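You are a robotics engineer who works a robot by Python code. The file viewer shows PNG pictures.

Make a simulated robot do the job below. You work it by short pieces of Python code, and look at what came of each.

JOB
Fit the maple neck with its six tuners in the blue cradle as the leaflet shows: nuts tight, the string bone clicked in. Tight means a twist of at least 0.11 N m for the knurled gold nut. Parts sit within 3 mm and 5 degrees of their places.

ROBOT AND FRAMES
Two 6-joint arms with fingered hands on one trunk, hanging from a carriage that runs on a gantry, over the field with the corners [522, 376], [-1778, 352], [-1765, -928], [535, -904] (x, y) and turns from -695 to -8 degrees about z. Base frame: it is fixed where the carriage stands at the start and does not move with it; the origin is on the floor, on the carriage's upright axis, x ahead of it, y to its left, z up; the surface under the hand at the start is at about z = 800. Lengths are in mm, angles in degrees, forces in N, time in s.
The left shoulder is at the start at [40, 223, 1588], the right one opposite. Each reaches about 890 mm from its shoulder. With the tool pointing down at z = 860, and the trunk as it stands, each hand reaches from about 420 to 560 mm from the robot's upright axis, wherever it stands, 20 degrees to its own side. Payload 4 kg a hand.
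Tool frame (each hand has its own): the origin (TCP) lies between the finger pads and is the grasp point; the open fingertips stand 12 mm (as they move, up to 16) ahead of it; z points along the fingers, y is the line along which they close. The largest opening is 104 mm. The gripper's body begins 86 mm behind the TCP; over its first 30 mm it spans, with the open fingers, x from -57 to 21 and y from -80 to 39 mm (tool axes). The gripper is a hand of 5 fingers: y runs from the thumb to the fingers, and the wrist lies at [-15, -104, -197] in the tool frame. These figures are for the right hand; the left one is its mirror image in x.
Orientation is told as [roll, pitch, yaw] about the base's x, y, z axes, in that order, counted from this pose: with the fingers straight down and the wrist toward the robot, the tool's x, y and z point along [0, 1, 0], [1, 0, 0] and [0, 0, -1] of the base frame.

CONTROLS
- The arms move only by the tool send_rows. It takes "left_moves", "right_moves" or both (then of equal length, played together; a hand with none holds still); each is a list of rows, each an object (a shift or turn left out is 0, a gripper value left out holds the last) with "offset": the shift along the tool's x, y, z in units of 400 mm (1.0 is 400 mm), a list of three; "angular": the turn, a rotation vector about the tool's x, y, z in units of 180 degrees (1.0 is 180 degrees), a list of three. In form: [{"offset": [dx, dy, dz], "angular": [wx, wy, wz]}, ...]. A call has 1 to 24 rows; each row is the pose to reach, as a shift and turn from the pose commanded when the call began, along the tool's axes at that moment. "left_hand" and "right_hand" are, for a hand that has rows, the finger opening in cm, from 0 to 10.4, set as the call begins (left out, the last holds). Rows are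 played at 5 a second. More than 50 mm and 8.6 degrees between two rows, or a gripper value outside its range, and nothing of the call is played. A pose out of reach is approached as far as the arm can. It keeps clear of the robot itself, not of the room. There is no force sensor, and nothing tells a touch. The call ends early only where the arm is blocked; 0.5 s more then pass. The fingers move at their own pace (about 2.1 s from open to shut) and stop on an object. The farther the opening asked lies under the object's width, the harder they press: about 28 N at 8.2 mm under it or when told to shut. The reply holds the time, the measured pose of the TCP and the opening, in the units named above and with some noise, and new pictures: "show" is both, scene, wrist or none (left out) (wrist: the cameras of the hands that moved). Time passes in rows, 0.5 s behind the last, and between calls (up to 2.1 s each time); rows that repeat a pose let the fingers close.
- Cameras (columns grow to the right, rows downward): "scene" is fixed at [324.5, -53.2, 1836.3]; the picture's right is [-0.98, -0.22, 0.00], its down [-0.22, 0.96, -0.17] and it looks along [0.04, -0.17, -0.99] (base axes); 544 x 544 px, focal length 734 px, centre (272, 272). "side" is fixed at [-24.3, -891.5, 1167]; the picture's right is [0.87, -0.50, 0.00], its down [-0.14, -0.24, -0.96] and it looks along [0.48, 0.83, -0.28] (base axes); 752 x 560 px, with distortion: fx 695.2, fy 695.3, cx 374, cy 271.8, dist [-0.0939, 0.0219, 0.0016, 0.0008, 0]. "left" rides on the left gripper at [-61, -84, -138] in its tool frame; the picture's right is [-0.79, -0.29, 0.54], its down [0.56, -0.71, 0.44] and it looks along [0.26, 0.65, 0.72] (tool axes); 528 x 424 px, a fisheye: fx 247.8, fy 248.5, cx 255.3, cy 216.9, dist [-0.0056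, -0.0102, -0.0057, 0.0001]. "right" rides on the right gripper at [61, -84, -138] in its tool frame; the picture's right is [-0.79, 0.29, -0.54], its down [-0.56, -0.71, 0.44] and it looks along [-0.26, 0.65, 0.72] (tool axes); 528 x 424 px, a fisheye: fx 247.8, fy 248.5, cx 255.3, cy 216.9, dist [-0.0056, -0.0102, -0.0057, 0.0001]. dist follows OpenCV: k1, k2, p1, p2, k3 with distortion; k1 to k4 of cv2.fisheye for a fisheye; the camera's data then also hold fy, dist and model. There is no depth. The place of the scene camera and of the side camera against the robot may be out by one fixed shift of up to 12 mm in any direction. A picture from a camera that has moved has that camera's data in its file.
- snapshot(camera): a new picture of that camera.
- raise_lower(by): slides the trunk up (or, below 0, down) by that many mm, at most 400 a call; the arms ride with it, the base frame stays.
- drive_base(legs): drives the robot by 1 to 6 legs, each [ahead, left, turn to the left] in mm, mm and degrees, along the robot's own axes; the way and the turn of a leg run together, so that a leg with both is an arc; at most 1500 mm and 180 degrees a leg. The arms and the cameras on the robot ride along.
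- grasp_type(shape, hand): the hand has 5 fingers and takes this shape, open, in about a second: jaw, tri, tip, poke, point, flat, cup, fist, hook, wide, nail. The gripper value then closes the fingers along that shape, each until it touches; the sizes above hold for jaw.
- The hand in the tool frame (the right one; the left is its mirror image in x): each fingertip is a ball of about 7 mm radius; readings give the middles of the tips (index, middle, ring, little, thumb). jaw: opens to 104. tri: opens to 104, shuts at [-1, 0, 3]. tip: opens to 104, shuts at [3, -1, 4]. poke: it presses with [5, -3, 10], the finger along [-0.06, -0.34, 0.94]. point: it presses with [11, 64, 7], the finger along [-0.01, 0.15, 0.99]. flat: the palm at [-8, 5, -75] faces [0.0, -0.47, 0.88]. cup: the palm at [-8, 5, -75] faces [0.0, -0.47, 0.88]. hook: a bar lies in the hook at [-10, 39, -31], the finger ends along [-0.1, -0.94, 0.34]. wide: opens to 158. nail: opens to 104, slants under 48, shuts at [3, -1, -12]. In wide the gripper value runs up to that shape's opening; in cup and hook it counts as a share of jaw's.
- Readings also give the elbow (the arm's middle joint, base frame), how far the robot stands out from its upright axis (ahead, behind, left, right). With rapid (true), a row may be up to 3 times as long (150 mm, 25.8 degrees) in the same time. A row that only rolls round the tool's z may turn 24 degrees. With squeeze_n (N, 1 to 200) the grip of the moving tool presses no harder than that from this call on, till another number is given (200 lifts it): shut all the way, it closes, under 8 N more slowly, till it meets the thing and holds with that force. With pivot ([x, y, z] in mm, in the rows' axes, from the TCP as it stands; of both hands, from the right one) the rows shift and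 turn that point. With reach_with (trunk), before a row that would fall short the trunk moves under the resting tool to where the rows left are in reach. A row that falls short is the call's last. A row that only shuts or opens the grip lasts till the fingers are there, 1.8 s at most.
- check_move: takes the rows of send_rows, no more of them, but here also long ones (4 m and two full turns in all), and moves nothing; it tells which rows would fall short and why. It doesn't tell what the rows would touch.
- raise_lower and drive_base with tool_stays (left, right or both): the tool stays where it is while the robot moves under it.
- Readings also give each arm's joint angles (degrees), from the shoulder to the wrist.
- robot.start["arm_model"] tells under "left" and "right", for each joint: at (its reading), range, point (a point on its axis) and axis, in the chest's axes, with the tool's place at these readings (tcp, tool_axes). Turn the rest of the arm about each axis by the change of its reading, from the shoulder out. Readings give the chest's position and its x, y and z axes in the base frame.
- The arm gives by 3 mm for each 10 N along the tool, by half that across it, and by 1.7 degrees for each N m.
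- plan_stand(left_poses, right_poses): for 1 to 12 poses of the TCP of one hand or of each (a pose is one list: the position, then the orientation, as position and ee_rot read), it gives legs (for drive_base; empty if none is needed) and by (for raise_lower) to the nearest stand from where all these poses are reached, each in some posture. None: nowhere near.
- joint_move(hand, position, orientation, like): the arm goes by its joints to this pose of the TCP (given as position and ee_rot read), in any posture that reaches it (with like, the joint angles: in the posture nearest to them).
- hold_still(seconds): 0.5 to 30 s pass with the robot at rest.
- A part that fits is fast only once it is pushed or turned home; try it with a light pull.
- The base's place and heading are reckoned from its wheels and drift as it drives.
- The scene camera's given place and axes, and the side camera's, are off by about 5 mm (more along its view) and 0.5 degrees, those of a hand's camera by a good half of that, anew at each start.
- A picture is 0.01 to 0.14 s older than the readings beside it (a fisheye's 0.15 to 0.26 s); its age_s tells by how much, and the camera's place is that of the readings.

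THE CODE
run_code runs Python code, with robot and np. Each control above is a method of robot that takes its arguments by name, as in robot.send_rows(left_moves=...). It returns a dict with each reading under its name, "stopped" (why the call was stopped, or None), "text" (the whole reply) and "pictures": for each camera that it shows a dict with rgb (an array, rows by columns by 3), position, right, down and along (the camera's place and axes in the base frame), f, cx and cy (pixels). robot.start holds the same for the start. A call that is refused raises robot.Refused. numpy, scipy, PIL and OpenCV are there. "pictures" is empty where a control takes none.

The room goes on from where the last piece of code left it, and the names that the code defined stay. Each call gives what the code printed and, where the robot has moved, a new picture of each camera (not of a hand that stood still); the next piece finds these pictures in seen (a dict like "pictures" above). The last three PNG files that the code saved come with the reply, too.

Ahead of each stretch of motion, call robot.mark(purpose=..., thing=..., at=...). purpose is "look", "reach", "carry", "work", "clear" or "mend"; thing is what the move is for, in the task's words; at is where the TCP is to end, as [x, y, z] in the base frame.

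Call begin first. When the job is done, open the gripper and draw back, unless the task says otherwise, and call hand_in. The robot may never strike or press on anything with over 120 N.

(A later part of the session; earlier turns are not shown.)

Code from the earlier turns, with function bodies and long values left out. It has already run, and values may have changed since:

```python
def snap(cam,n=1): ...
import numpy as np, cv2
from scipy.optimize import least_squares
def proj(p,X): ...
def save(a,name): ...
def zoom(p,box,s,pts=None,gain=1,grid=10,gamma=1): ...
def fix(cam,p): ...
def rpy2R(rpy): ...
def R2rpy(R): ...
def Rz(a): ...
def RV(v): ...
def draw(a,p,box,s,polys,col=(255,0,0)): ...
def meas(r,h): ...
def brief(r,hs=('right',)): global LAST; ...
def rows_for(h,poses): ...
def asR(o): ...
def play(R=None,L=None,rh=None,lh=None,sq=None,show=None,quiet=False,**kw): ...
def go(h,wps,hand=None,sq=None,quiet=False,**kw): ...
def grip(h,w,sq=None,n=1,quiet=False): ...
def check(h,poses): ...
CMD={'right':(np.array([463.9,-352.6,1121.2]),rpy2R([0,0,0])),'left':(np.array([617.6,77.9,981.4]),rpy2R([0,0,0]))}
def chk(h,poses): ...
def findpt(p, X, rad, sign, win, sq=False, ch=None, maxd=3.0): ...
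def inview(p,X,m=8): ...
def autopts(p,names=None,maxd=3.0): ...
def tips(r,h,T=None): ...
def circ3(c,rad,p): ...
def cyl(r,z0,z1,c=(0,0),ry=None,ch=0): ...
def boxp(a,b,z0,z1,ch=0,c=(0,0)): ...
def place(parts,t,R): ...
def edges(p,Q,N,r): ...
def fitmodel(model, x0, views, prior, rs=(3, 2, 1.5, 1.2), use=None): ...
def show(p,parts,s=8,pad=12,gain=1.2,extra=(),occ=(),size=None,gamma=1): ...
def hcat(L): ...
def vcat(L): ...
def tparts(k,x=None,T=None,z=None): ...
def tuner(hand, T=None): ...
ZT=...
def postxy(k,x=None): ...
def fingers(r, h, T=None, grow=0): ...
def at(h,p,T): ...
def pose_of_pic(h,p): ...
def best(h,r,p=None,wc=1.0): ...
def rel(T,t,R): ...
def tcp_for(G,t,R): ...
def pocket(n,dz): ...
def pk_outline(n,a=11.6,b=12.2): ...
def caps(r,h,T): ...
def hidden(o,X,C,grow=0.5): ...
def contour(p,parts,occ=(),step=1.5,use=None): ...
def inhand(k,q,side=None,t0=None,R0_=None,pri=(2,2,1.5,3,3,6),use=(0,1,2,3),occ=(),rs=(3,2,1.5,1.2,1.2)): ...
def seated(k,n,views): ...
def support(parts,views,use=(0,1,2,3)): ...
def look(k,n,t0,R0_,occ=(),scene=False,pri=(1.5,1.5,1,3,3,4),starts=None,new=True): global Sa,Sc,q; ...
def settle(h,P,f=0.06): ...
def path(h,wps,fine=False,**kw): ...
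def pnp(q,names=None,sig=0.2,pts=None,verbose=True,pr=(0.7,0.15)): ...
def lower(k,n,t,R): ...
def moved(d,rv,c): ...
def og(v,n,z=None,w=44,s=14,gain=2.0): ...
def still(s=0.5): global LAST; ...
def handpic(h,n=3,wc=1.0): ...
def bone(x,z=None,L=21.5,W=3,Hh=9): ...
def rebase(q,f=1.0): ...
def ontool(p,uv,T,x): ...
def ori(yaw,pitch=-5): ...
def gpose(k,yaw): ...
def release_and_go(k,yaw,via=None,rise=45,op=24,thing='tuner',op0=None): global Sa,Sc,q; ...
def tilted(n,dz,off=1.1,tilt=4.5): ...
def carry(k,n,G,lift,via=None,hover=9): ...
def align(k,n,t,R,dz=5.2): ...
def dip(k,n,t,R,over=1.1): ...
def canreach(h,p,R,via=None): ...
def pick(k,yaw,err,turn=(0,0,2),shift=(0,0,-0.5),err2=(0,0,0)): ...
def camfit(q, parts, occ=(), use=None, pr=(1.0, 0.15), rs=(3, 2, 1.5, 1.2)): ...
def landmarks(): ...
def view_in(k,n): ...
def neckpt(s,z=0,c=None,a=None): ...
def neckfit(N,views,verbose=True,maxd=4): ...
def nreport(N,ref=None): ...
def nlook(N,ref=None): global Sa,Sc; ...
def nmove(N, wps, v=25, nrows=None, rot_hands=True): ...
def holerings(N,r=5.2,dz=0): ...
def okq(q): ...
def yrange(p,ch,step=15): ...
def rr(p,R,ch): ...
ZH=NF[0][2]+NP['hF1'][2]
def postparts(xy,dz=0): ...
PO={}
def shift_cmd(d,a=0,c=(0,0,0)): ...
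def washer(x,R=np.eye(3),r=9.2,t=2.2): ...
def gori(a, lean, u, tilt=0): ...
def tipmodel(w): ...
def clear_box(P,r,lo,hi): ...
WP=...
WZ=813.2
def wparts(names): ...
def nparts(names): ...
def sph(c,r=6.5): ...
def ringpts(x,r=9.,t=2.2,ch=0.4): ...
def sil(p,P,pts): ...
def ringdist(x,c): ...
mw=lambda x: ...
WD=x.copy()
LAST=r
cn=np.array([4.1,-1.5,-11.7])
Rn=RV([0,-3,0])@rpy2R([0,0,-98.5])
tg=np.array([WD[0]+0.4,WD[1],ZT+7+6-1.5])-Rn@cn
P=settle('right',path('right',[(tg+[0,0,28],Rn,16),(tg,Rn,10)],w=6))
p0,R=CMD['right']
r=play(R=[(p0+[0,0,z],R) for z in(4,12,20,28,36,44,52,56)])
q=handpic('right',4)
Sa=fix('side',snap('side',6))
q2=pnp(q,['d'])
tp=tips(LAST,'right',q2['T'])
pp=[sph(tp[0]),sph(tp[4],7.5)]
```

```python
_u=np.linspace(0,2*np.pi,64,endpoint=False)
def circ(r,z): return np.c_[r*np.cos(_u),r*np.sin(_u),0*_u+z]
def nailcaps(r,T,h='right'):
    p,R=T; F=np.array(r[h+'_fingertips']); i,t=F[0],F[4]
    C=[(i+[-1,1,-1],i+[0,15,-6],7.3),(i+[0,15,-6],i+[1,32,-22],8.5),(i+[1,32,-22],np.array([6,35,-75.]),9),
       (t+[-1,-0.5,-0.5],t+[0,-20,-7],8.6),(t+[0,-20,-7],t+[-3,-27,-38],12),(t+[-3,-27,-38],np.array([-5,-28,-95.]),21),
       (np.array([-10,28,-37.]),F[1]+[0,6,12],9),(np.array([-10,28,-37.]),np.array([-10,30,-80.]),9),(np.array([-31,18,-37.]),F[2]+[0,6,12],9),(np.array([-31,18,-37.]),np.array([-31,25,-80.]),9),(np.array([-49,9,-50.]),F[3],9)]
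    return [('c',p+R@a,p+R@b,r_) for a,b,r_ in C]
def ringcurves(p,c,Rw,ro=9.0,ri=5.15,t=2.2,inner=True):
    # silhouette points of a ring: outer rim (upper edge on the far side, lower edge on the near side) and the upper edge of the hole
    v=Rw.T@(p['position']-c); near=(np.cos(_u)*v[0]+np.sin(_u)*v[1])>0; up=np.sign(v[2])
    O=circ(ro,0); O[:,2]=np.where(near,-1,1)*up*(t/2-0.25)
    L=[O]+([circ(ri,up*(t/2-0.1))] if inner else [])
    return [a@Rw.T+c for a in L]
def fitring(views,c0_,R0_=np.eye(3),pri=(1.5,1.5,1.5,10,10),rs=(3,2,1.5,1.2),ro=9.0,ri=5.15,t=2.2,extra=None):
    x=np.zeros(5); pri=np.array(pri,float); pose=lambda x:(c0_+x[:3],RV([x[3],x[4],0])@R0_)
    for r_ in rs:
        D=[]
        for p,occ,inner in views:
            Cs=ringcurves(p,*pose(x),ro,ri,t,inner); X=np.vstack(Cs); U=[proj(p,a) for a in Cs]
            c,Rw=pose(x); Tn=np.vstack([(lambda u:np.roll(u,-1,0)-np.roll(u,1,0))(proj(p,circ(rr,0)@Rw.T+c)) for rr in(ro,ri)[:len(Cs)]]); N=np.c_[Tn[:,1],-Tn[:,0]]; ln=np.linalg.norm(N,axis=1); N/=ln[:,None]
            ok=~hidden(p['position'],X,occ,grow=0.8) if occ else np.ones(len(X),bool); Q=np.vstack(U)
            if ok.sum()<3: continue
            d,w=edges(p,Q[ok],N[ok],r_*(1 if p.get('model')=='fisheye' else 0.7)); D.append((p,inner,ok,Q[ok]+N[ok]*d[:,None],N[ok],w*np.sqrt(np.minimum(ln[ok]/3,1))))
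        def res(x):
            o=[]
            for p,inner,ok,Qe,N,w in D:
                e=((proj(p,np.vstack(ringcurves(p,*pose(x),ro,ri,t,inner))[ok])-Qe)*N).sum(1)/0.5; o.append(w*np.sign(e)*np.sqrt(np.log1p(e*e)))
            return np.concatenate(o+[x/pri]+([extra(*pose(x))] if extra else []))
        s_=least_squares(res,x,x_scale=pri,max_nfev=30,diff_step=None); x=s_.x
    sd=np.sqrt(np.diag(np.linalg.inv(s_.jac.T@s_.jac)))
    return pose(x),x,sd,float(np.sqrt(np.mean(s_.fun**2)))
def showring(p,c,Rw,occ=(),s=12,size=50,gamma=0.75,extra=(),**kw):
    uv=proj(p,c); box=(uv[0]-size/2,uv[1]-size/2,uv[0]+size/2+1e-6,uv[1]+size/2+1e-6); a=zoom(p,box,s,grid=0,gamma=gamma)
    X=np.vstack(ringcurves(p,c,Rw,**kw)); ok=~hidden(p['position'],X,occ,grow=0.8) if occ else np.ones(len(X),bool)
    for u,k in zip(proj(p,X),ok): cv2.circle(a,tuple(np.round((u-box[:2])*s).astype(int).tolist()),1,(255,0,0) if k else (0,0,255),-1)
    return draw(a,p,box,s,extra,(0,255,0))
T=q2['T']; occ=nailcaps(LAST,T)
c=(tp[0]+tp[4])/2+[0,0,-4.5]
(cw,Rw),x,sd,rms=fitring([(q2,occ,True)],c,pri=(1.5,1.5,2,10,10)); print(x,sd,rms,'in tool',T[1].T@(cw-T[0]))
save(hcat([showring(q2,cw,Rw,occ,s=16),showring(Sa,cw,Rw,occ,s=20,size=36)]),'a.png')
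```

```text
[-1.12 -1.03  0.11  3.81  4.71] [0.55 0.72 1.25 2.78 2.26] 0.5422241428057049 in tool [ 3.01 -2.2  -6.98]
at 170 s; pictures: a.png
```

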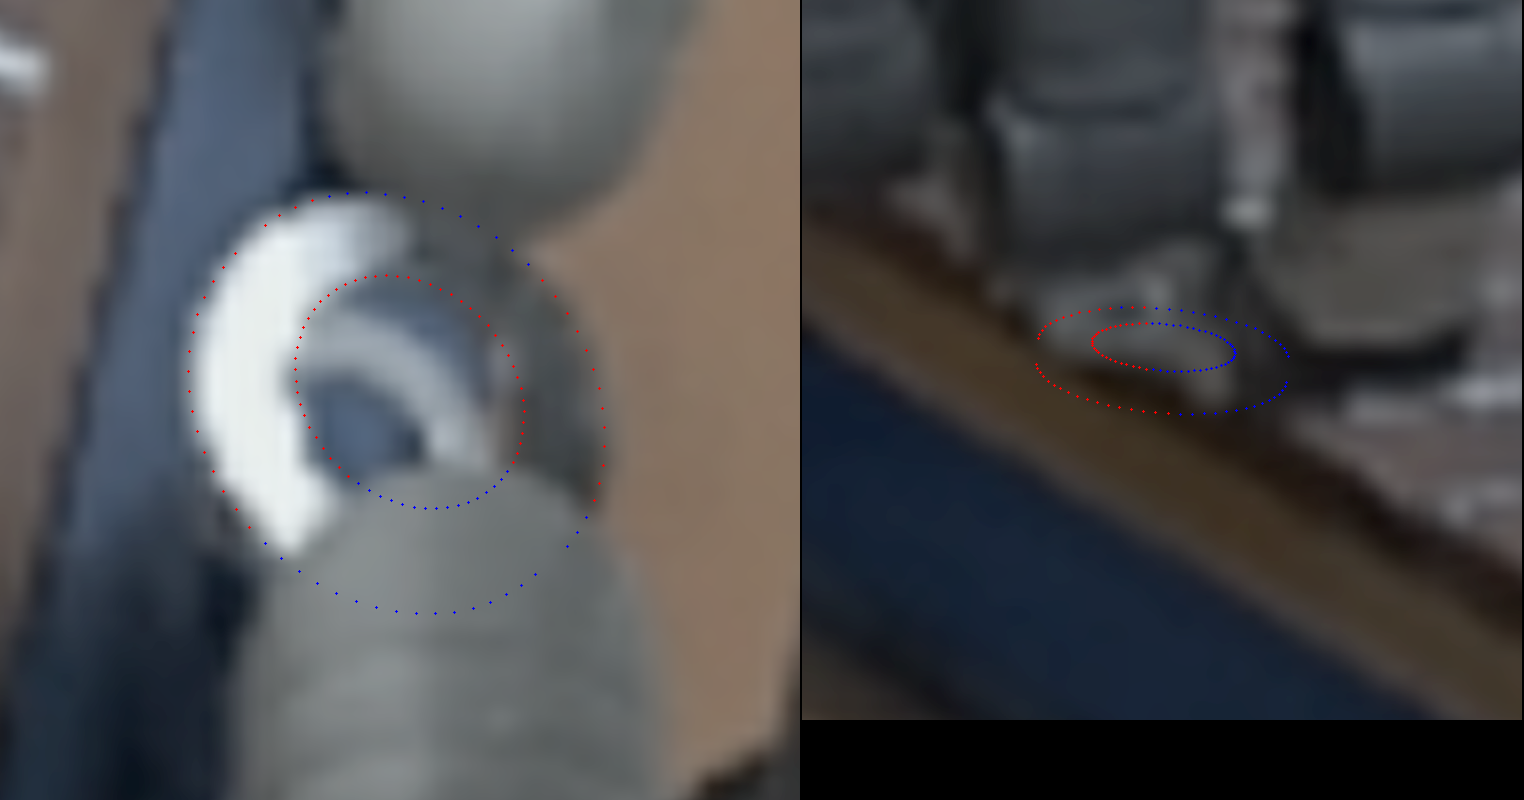

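```python
def level(Rt,Rw,yaw,f=1.0):
    # tool orientation of the given yaw in which the held ring (now Rw) is level
    n=Rw[:,2]; ax=np.cross(n,[0,0,1.]); R=RV(np.degrees(np.arcsin(np.linalg.norm(ax)))*f*ax/max(np.linalg.norm(ax),1e-9))@Rt
    return Rz(yaw-R2rpy(R)[2])@R
GW=(T[1].T@(cw-T[0]),T[1].T@Rw)
Rp=level(T[1],Rw,-62,0.7); print(R2rpy(Rp))
k='F1'; tg=np.r_[PO[k],859.5]-Rp@GW[0]; p0,R=CMD['right']
robot.mark(purpose='carry',thing='washer',at=(tg-[0,0,21]).tolist())
P=settle('right',path('right',[(p0+[4,-40,16],R,35),(tg+[-6,30,14],Rp,42),(tg,Rp,14)],w=6)); c=chk('right',P); print(len(P),c); assert c.startswith('every')
r=play(R=P); print(r['right_fingertips'])
def postlook(k,G,n=4,still_=False):
    q=handpic('right',n); Sa=fix('side',snap('side',6)); T=q['T']; occ=nailcaps(LAST,T)
    return q,Sa,occ
q,Sa,occ=postlook(k,GW)
T=q['T']; cw=T[0]+T[1]@GW[0]; Rw=T[1]@GW[1]; print(cw)
ex=[circ(3,853.9)+[*PO[k],0],circ(4.85,840)+[*PO[k],0]]
save(hcat([showring(q,cw,Rw,occ,s=11,size=70,extra=ex),showring(Sa,cw,Rw,occ,s=13,size=60,extra=ex)]),'a.png')
```

```text
[  6.62  -1.8  -62.  ]
14 every row is in reach
t 172.5 stopped None chest [60.4, 311.2, 1389.4]
  right [ 452.1 -421.3  855.3] [6.4, -1.7, -61.8] w 7.8 | meas-cmd [ 6.48 -0.85  3.01] [-0.01  0.24  0.19] q [-0.7, 45.3, 0.0, 59.4, 18.2, -37.4, 60.8]
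[[7.8, 9.0, -10.5], [-10.7, -3.1, -55.0], [-27.0, -4.8, -63.5], [-42.4, -7.6, -67.4], [0.7, -15.8, -12.6]]
[ 450.8  -417.62  861.23]
at 173 s; pictures: scene, right, side, a.png
```

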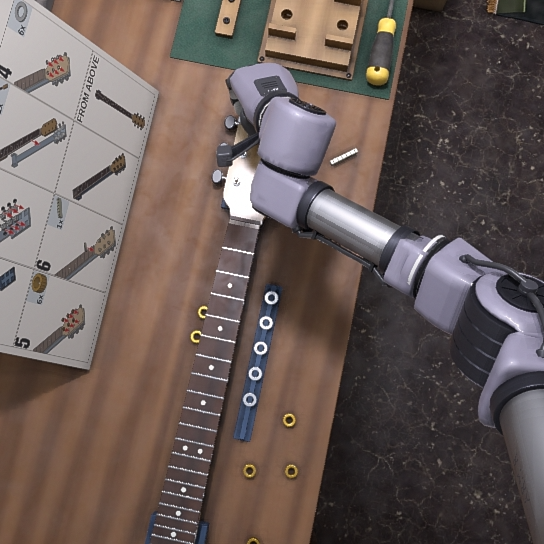

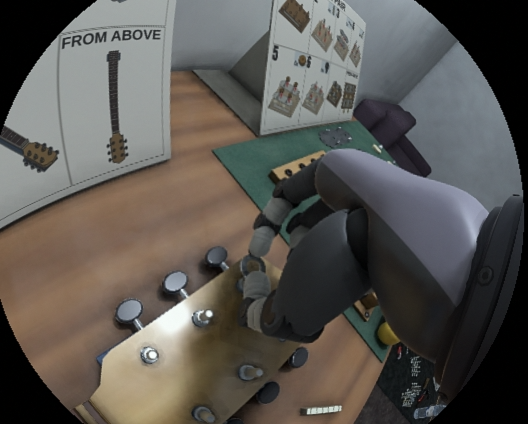

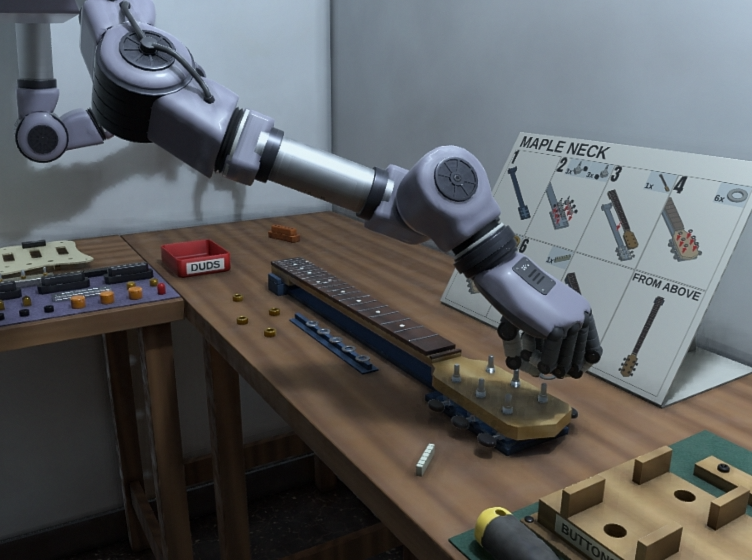

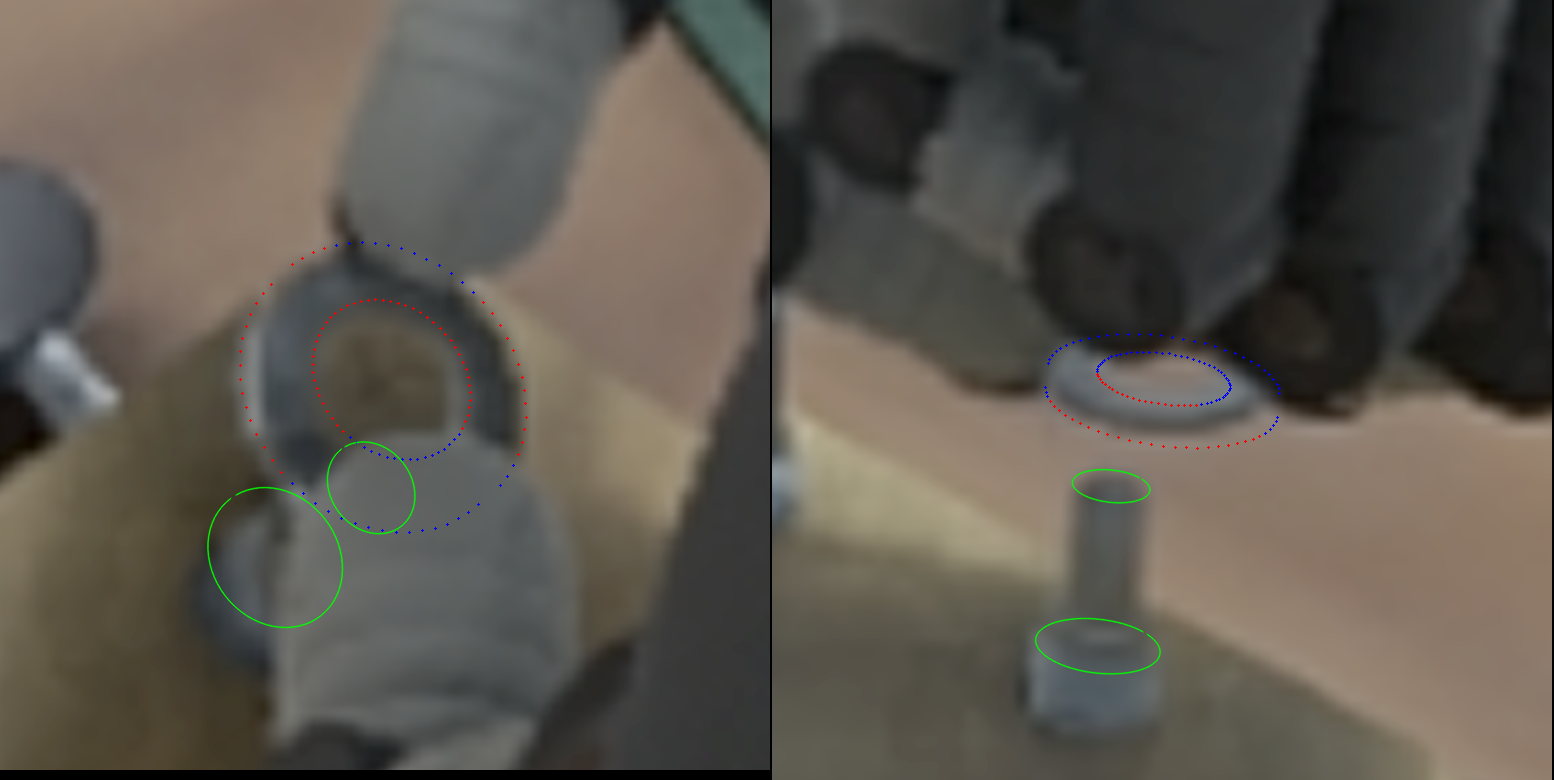

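```python
def thumbcap(T): return [('c',T[0]+T[1]@np.array(a,float),T[0]+T[1]@np.array(b,float),r_) for a,b,r_ in(([-5,-28,-95],[-15,-104,-197],42),([0,5,-100],[-40,5,-100],28))]
q2=camfit(q,landmarks(),occ+thumbcap(q['T']),pr=(2.0,0.2),rs=(5,3,2,1.5,1.2))
T=q2['T']; occ=nailcaps(LAST,T)
(cw,Rw),x,sd,rms=fitring([(q2,occ,True),(Sa,occ,False)],T[0]+T[1]@GW[0],T[1]@GW[1],pri=(1.5,1.5,1.5,8,8)); print(x,sd,rms,'in tool',T[1].T@(cw-T[0]),'off',cw-np.r_[PO[k],853.9],Rw[:,2])
save(hcat([showring(q2,cw,Rw,occ,s=11,size=70,extra=ex),showring(Sa,cw,Rw,occ,s=13,size=60,extra=ex)]),'a.png')
save(show(q2,landmarks(),s=3,occ=occ+thumbcap(T),gamma=0.8),'b.png')
```

```text
camfit [ 2.13  0.73  0.6   0.11 -0.22  0.12] [0.07 0.07 0.15 0.1  0.07 0.03] 0.79 tcp-cmd [6.52 0.38 2.34]
[-0.49  0.52 -0.22 -3.33 -5.85] [0.09 0.18 0.22 1.29 1.97] 0.36631588851375235 in tool [ 2.8  -2.9  -6.81] off [6.   0.9  7.72] [-0.07  0.06  1.  ]
at 173 s; pictures: a.png, b.png
```

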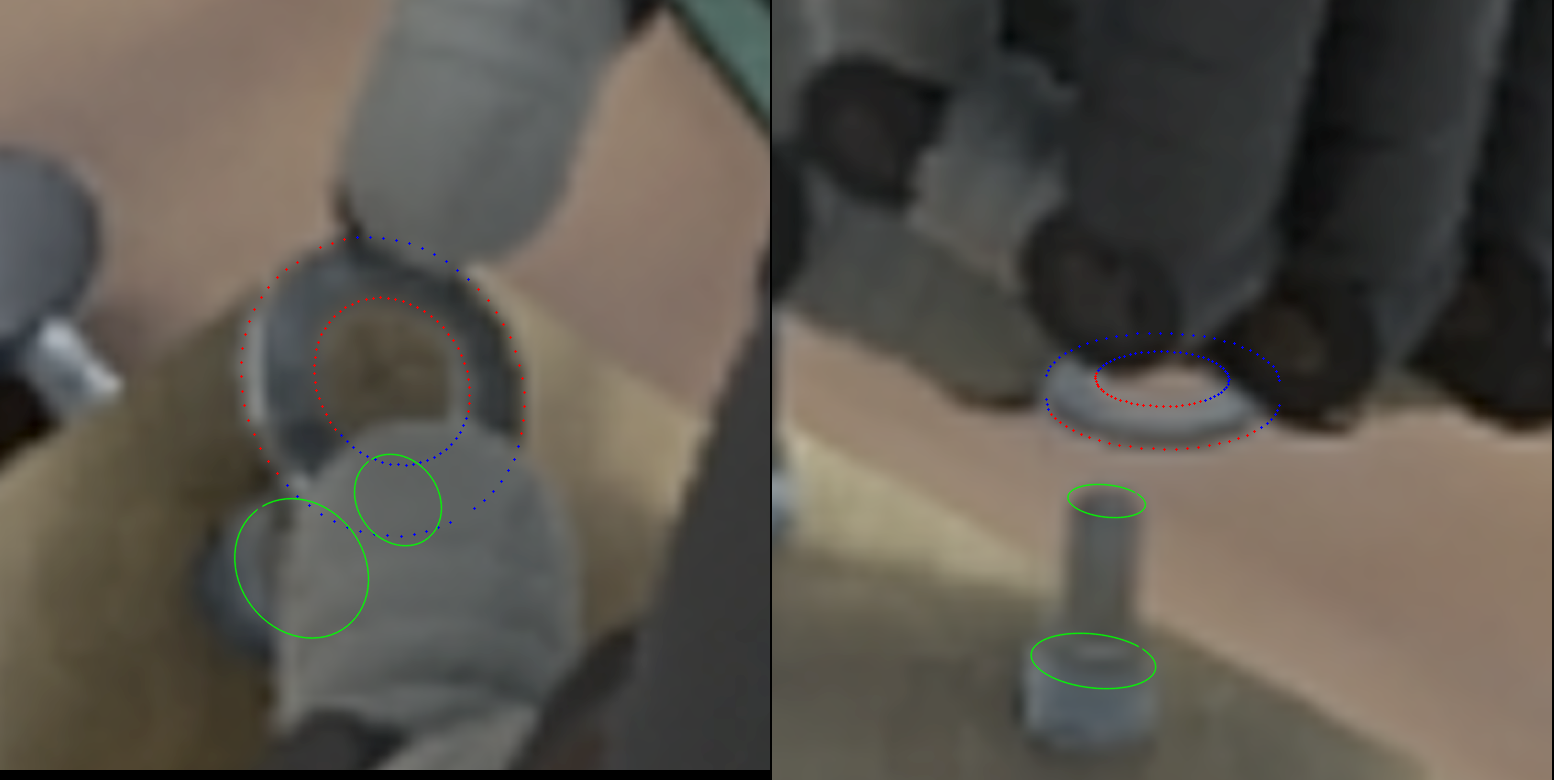

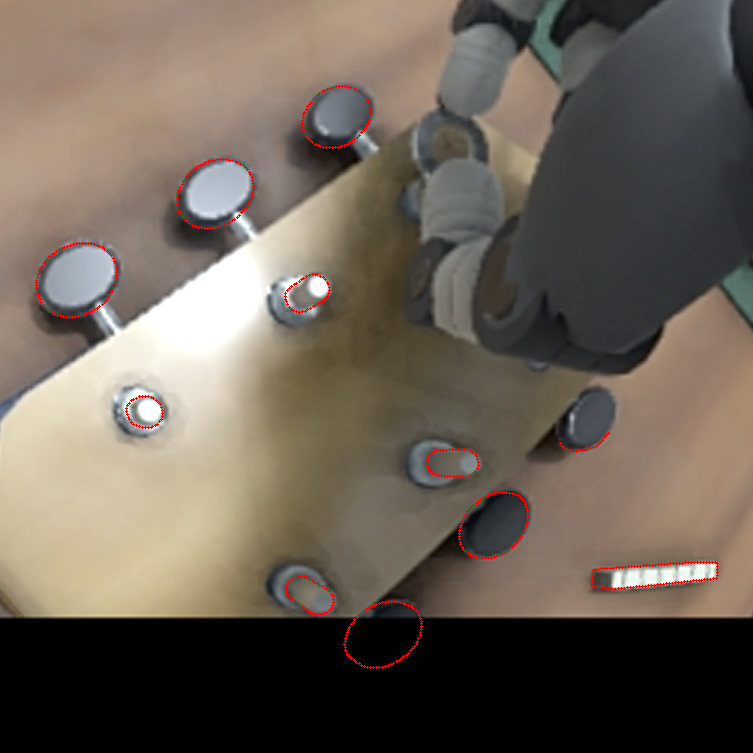

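```python
def rebase2(q,dyaw=0):
    h=q['h']; p,R=CMD[h]; p=p.copy(); p[:2]=q['T'][0][:2]; CMD[h]=(p,Rz(dyaw)@R)
rebase2(q2,0.55)
GW=(T[1].T@(cw-T[0]),T[1].T@Rw); ez=T[0][2]-CMD['right'][0][2]
p0,R=CMD['right']; off=cw-np.r_[PO[k],0]
R2=level(R,R@GW[1],-61.5,0.5)
def wtcp(k,z,R,G,ez,d=(0,0)): return np.r_[PO[k]+np.array(d),z-ez]-R@G[0]
P=settle('right',path('right',[(wtcp(k,858.5,R2,GW,ez),R2,5),(wtcp(k,844,R2,GW,ez),R2,6)],blend=10)); print(len(P))
r=play(R=P); print(r['right_fingertips'])
def wlook(k,G,pri=(1,1,1,6,6),pic=True):
    q=handpic('right',4); Sa=fix('side',snap('side',6)); occ=nailcaps(LAST,q['T'])
    q2=camfit(q,landmarks(),occ+thumbcap(q['T']),pr=(2.0,0.2),rs=(4,3,2,1.5,1.2)); T=q2['T']; occ=nailcaps(LAST,T)
    po=[cyl(3,840,853.9,PO[k])]; pc=[('c',np.r_[PO[k],838],np.r_[PO[k],852],3.3)]
    (cw,Rw),x,sd,rms=fitring([(q2,occ+pc,True),(Sa,occ+pc,False)],T[0]+T[1]@G[0],T[1]@G[1],pri=pri)
    print('ring',x,sd,round(rms,2),'in tool',T[1].T@(cw-T[0]),'off',cw-np.r_[PO[k],0],'n',Rw[:,2])
    ex=[circ(3,853.9)+[*PO[k],0],circ(4.85,840)+[*PO[k],0]]
    save(hcat([showring(q2,cw,Rw,occ,s=12,size=64,extra=ex,gamma=0.65),showring(Sa,cw,Rw,occ,s=15,size=50,extra=ex,gamma=0.65)]),'a.png')
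    return q2,Sa,cw,Rw
q2,Sa,cw,Rw=wlook(k,GW)
```

```text
6
t 174.0 stopped None chest [60.4, 311.2, 1389.4]
  right [ 444.1 -422.7  837. ] [5.7, 0.3, -61.6] w 7.7 | meas-cmd [-1.79 -1.92  2.42] [-0.21 -0.21 -0.1 ] q [2.1, 44.0, 0.0, 54.5, 20.7, -36.8, 55.7]
[[7.8, 9.0, -10.5], [-9.6, -3.7, -53.9], [-27.7, -6.2, -62.2], [-42.6, -8.9, -66.8], [0.7, -15.8, -12.6]]
camfit [ 0.41 -0.26 -0.16  0.21 -0.27 -0.19] [0.04 0.04 0.12 0.09 0.06 0.03] 0.74 tcp-cmd [-1.22 -1.03  1.27]
ring [ 0.32 -0.22  0.29 -0.54 -3.02] [0.14 0.25 0.28 2.11 2.78] 0.35 in tool [ 3.01 -2.55 -7.08] off [ -0.93  -1.27 843.23] n [-0.1   0.04  0.99]
at 174 s; pictures: scene, right, side, a.png
```

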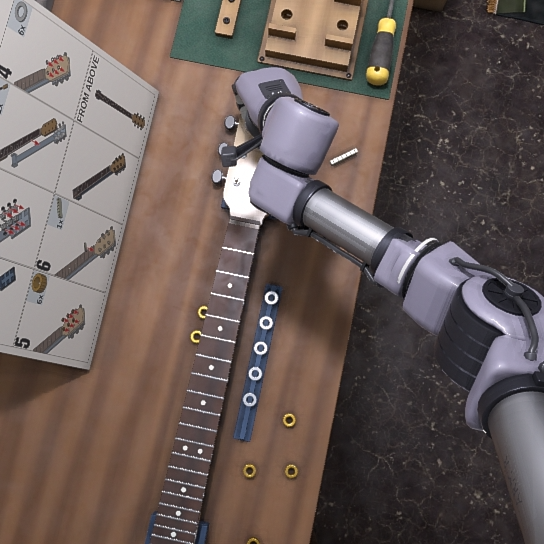

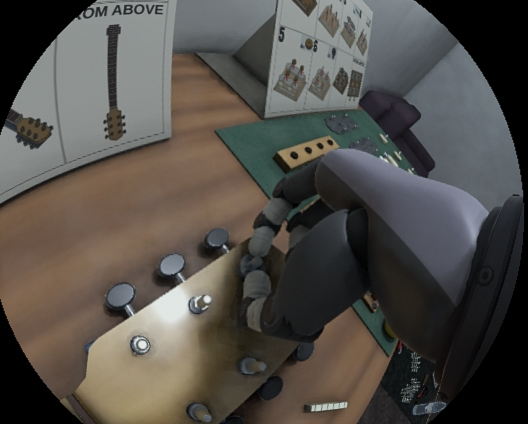

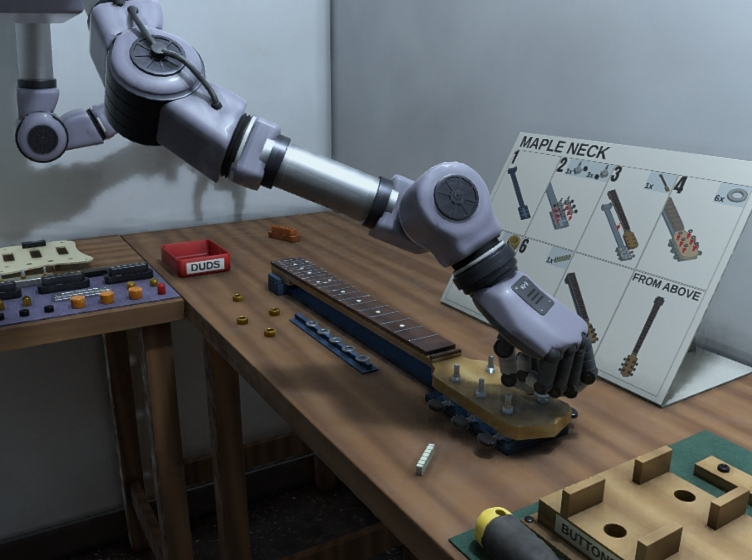

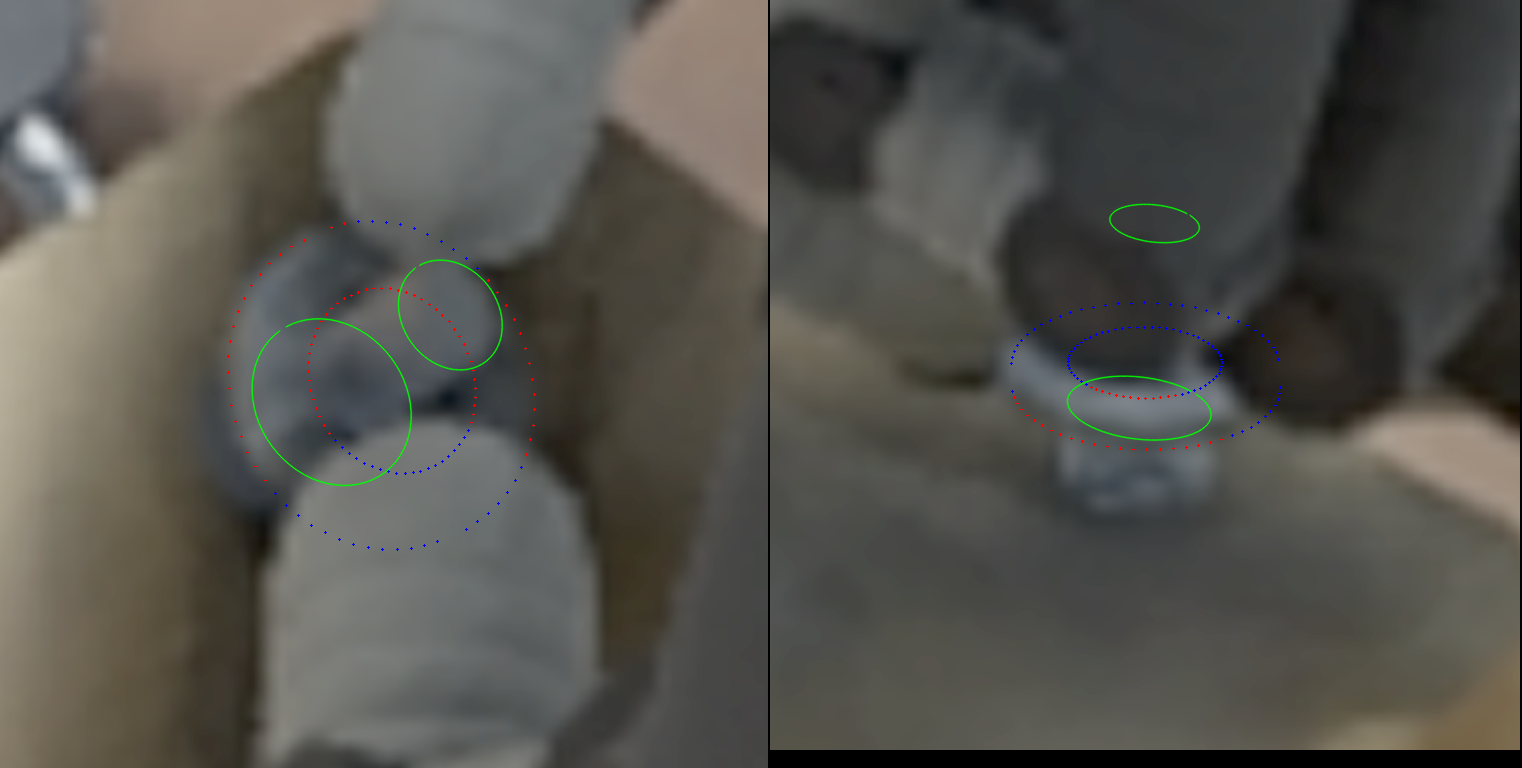

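```python
p0,R=CMD['right']
d=np.array([0.9,1.2,0])
r=play(R=[(p0+d+[0,0,-0.5],R),(p0+d+[0,0,-2],R),(p0+d+[0,0,-4],R),(p0+d+[0,0,-5.3],R)]); print(r['right_fingertips'])
q2,Sa,cw,Rw=wlook(k,GW)
```

```text
t 175.3 stopped None chest [60.5, 311.1, 1389.4]
  right [ 444.2 -420.   831.2] [5.7, 0.3, -61.6] w 7.7 | meas-cmd [-2.59 -0.42  1.92] [-0.21 -0.21 -0.1 ] q [3.0, 43.2, 0.0, 53.1, 20.0, -36.1, 55.2]
[[7.8, 9.0, -10.5], [-9.6, -3.7, -53.9], [-27.7, -6.2, -62.2], [-42.6, -8.9, -66.8], [-0.2, -15.2, -13.2]]
camfit [ 0.63 -0.42  0.38 -0.   -0.27 -0.06] [0.04 0.04 0.12 0.08 0.06 0.03] 0.72 tcp-cmd [-1.33 -0.88  1.85]
ring [ 0.48  0.31  1.68  1.97 -1.57] [0.11 0.24 0.27 1.94 2.37] 0.36 in tool [ 3.54 -2.95 -8.42] off [  0.01   0.65 839.89] n [-0.07 -0.    1.  ]
at 175 s; pictures: scene, right, side, a.png
```

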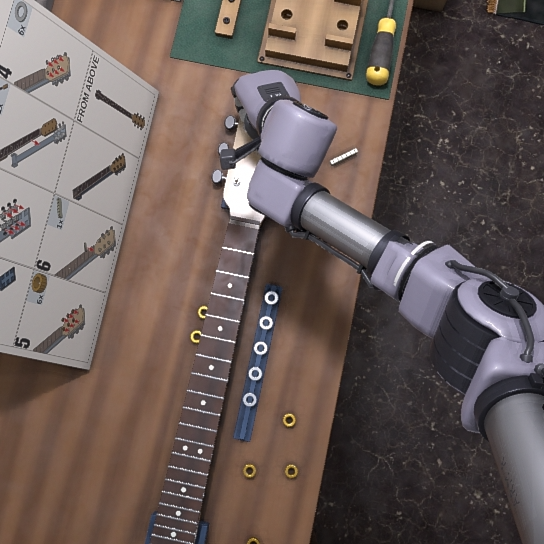

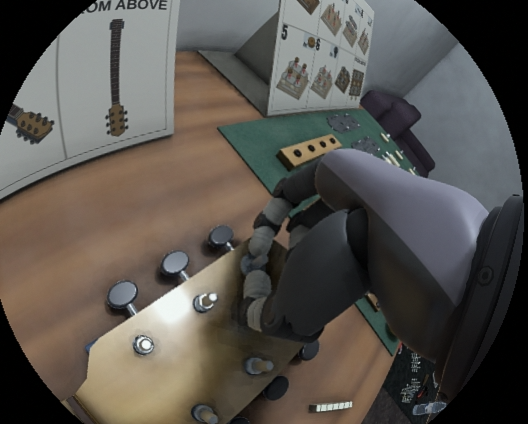

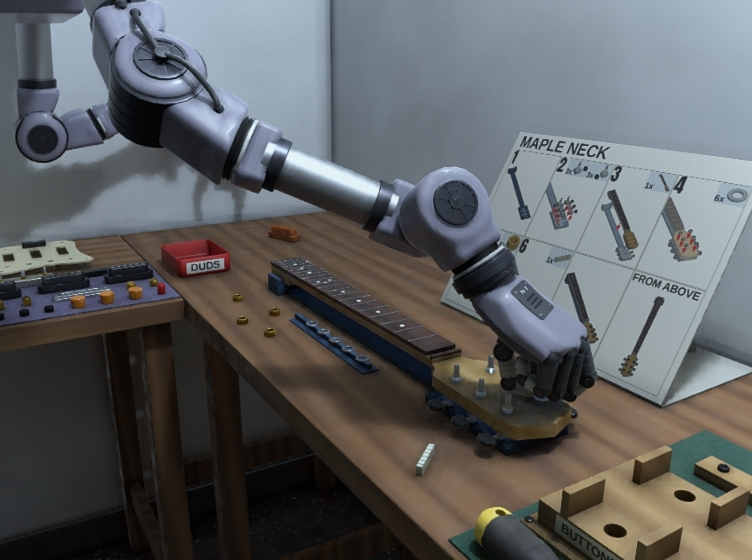

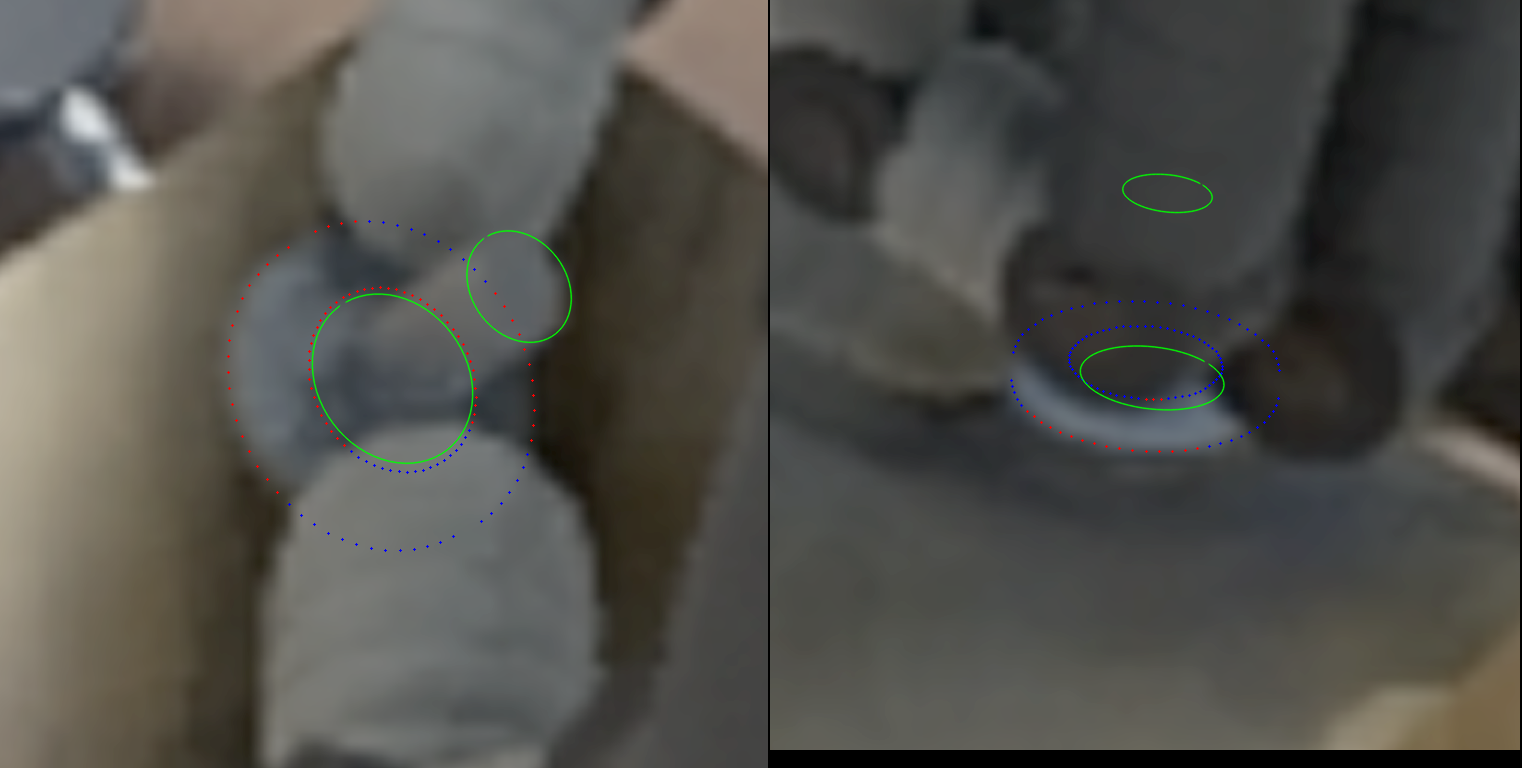

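```python
p0,R=CMD['right']
robot.mark(purpose='clear',thing='washer',at=(p0+[0,0,30]).tolist())
r=play(R=[(p0,R),(p0,R),(p0+[0,0,3],R),(p0+[0,0,12],R),(p0+[0,0,23],R),(p0+[0,0,30],R)],rh=26); print(r['right_fingertips'])
Sa=fix('side',snap('side',6)); q=handpic('right',4)
cw=np.r_[PO[k],ZH+1.1]
(cw2,Rw2),x,sd,rms=fitring([(Sa,[('c',np.r_[PO[k],838],np.r_[PO[k],852],3.5)],False)],cw,pri=(0.4,0.4,2,5,5)); print(x,sd,rms)
save(hcat([showring(q,cw,np.eye(3),(),s=12,size=64,gamma=0.65),showring(Sa,cw,np.eye(3),(),s=15,size=50,gamma=0.65)]),'a.png')
```

```text
t 177.9 stopped None chest [60.5, 311.2, 1389.4]
  right [ 445.7 -419.9  861.5] [5.7, 0.2, -61.6] w 27.0 | meas-cmd [-1.09 -0.32  2.22] [-0.3  -0.26 -0.1 ] q [-2.3, 47.1, 0.0, 62.1, 21.6, -40.7, 59.9]
[[8.0, 19.9, -11.2], [-9.6, -3.8, -47.2], [-25.9, -6.9, -55.5], [-42.0, -9.8, -62.5], [-0.1, -20.7, -13.0]]
[-0.2   0.23  0.61 -4.78  4.09] [0.33 0.33 0.26 1.4  1.5 ] 0.3263673224789405
at 178 s; pictures: scene, right, side, a.png
```

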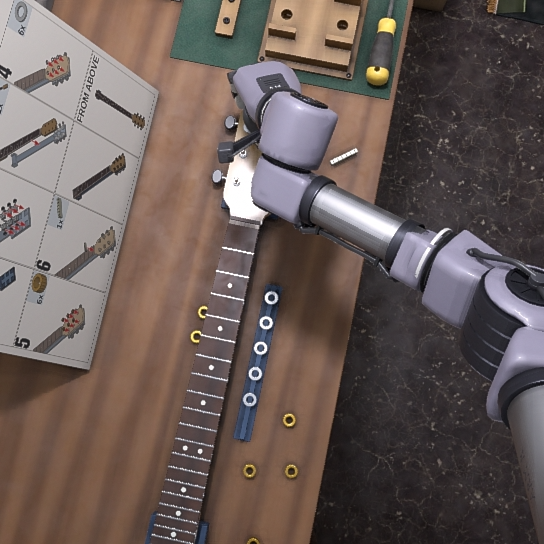

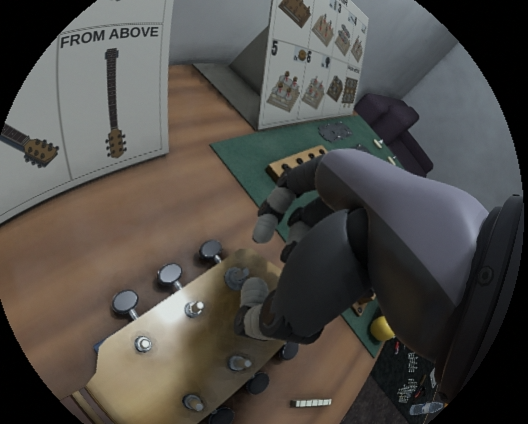

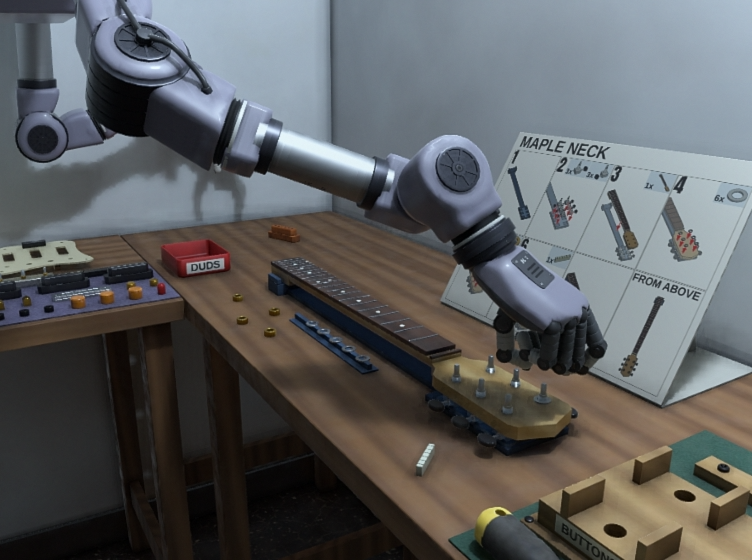

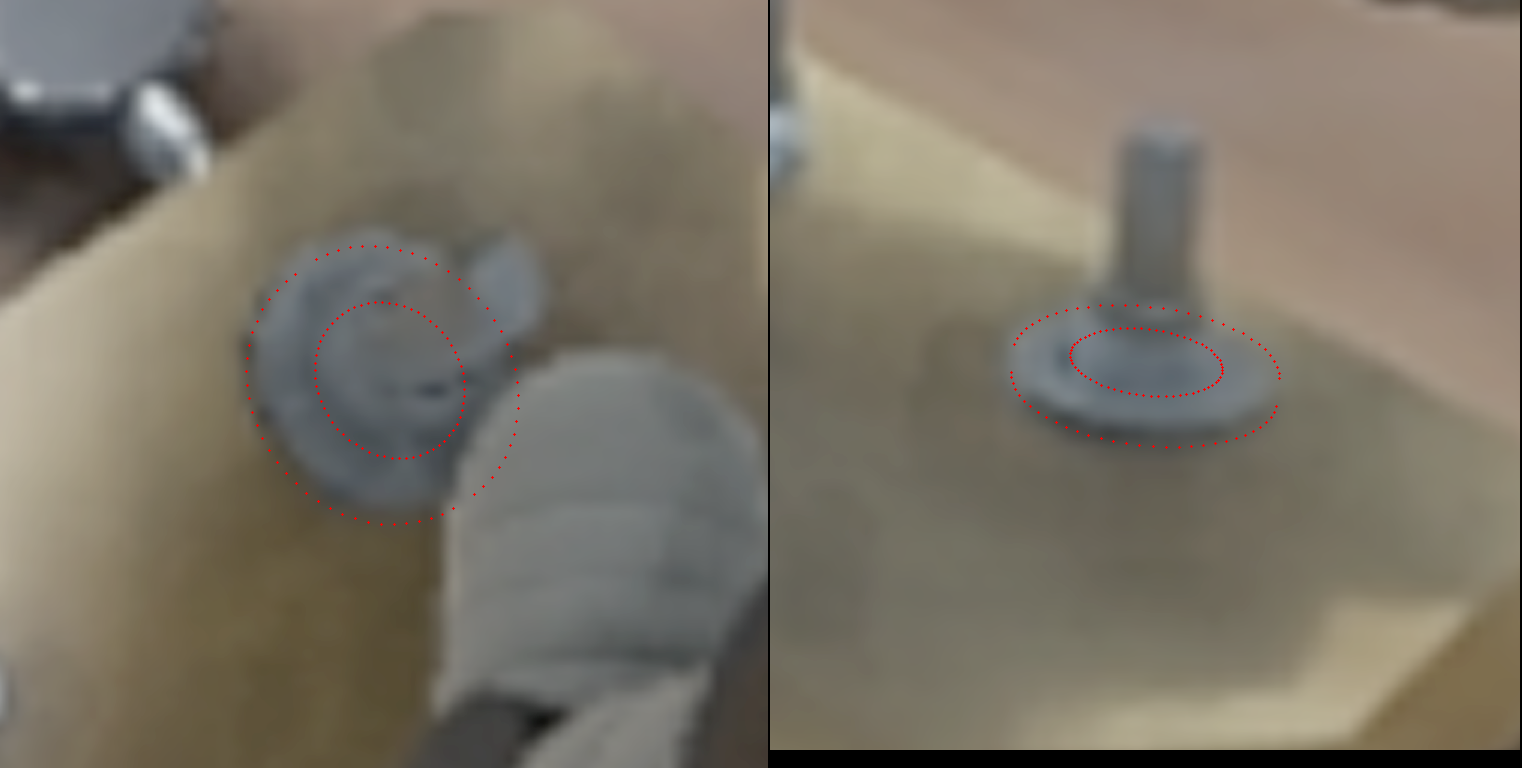

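```python
WDONE=['F1']; WLEFT=['w5','w4','w3','w2','w1']
RW=rpy2R([0,0,-103]); CWN=np.array([3.2,-2.0,-7.0]); ZRAIL=804.8
def wpick_tcp(w): 
    p=np.r_[WP[w],0]-RW@CWN; p[2]=ZRAIL; return p
def to_washer(w,err=(0,0,0),hov=11):
    p0,R=CMD['right']; tg=wpick_tcp(w)-np.array(err,float)
    robot.mark(purpose='reach',thing='washer',at=wpick_tcp(w).tolist())
    mid=np.array([tg[0]+4,min(tg[1]-45,-215),862.])
    P=settle('right',path('right',[(mid,RW,44),(tg+[0,-6,hov+14],RW,40),(tg+[0,0,hov],RW,14)],w=7)); c=chk('right',P); assert c.startswith('every'),c
    r=play(R=P,rh=24); print(len(P),r['right_fingertips'])
    return wsee(w)
def wsee(w):
    q=handpic('right',4); occ=nailcaps(LAST,q['T'])+thumbcap(q['T'])
    q2=pnp(q,['d'],pr=(2,0.15)); T=q2['T']; occ=nailcaps(LAST,T)+thumbcap(T)
    (cw,Rw),x,sd,rms=fitring([(q2,occ,True)],np.r_[WP[w],WZ],pri=(1.5,1.5,0.1,0.5,0.5),rs=(2,1.5,1.2)); print('washer',x[:2],sd[:2],round(rms,2))
    tp=tips(LAST,'right',T); print('tips',tp[0],tp[4],'to go',wpick_tcp(w)-T[0],R2rpy(T[1]))
    Sa=fix('side',snap('side',4))
    save(hcat([showring(q2,cw,Rw,occ,s=8,size=96,gamma=0.7),show(Sa,wparts([w]),s=12,size=64,gamma=0.7)]),'a.png')
    return q2,cw
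q2,cw=to_washer('w5',err=(-1.5,0,0))
```

```text
t 180.9 stopped None chest [60.5, 311.2, 1389.4]
  right [357.8 -44.3 815.8] [0.3, -0.1, -102.9] w 23.1 | meas-cmd [-1.38 -1.47  0.  ] [-0.16 -0.27  0.1 ] q [-12.0, -4.0, 0.0, 94.3, -40.1, -91.1, 104.8]
14 [[8.0, 17.7, -11.8], [-9.6, -3.8, -47.2], [-26.6, -7.7, -56.5], [-42.5, -9.9, -61.0], [0.8, -19.7, -12.7]]
pnp 6 [-1.13 -1.37 -0.4  -0.27 -0.01 -0.  ] rms 0.07 tcp-cmd [-1.81 -2.21 -0.69]
washer [ 0.24 -0.16] [0.1  0.11] 0.47
tips [361.16 -64.   827.05] [362.53 -25.94 827.69] to go [  0.31   2.21 -10.31] [   0.29   -0.33 -102.97]
at 181 s; pictures: scene, right, side, a.png
```

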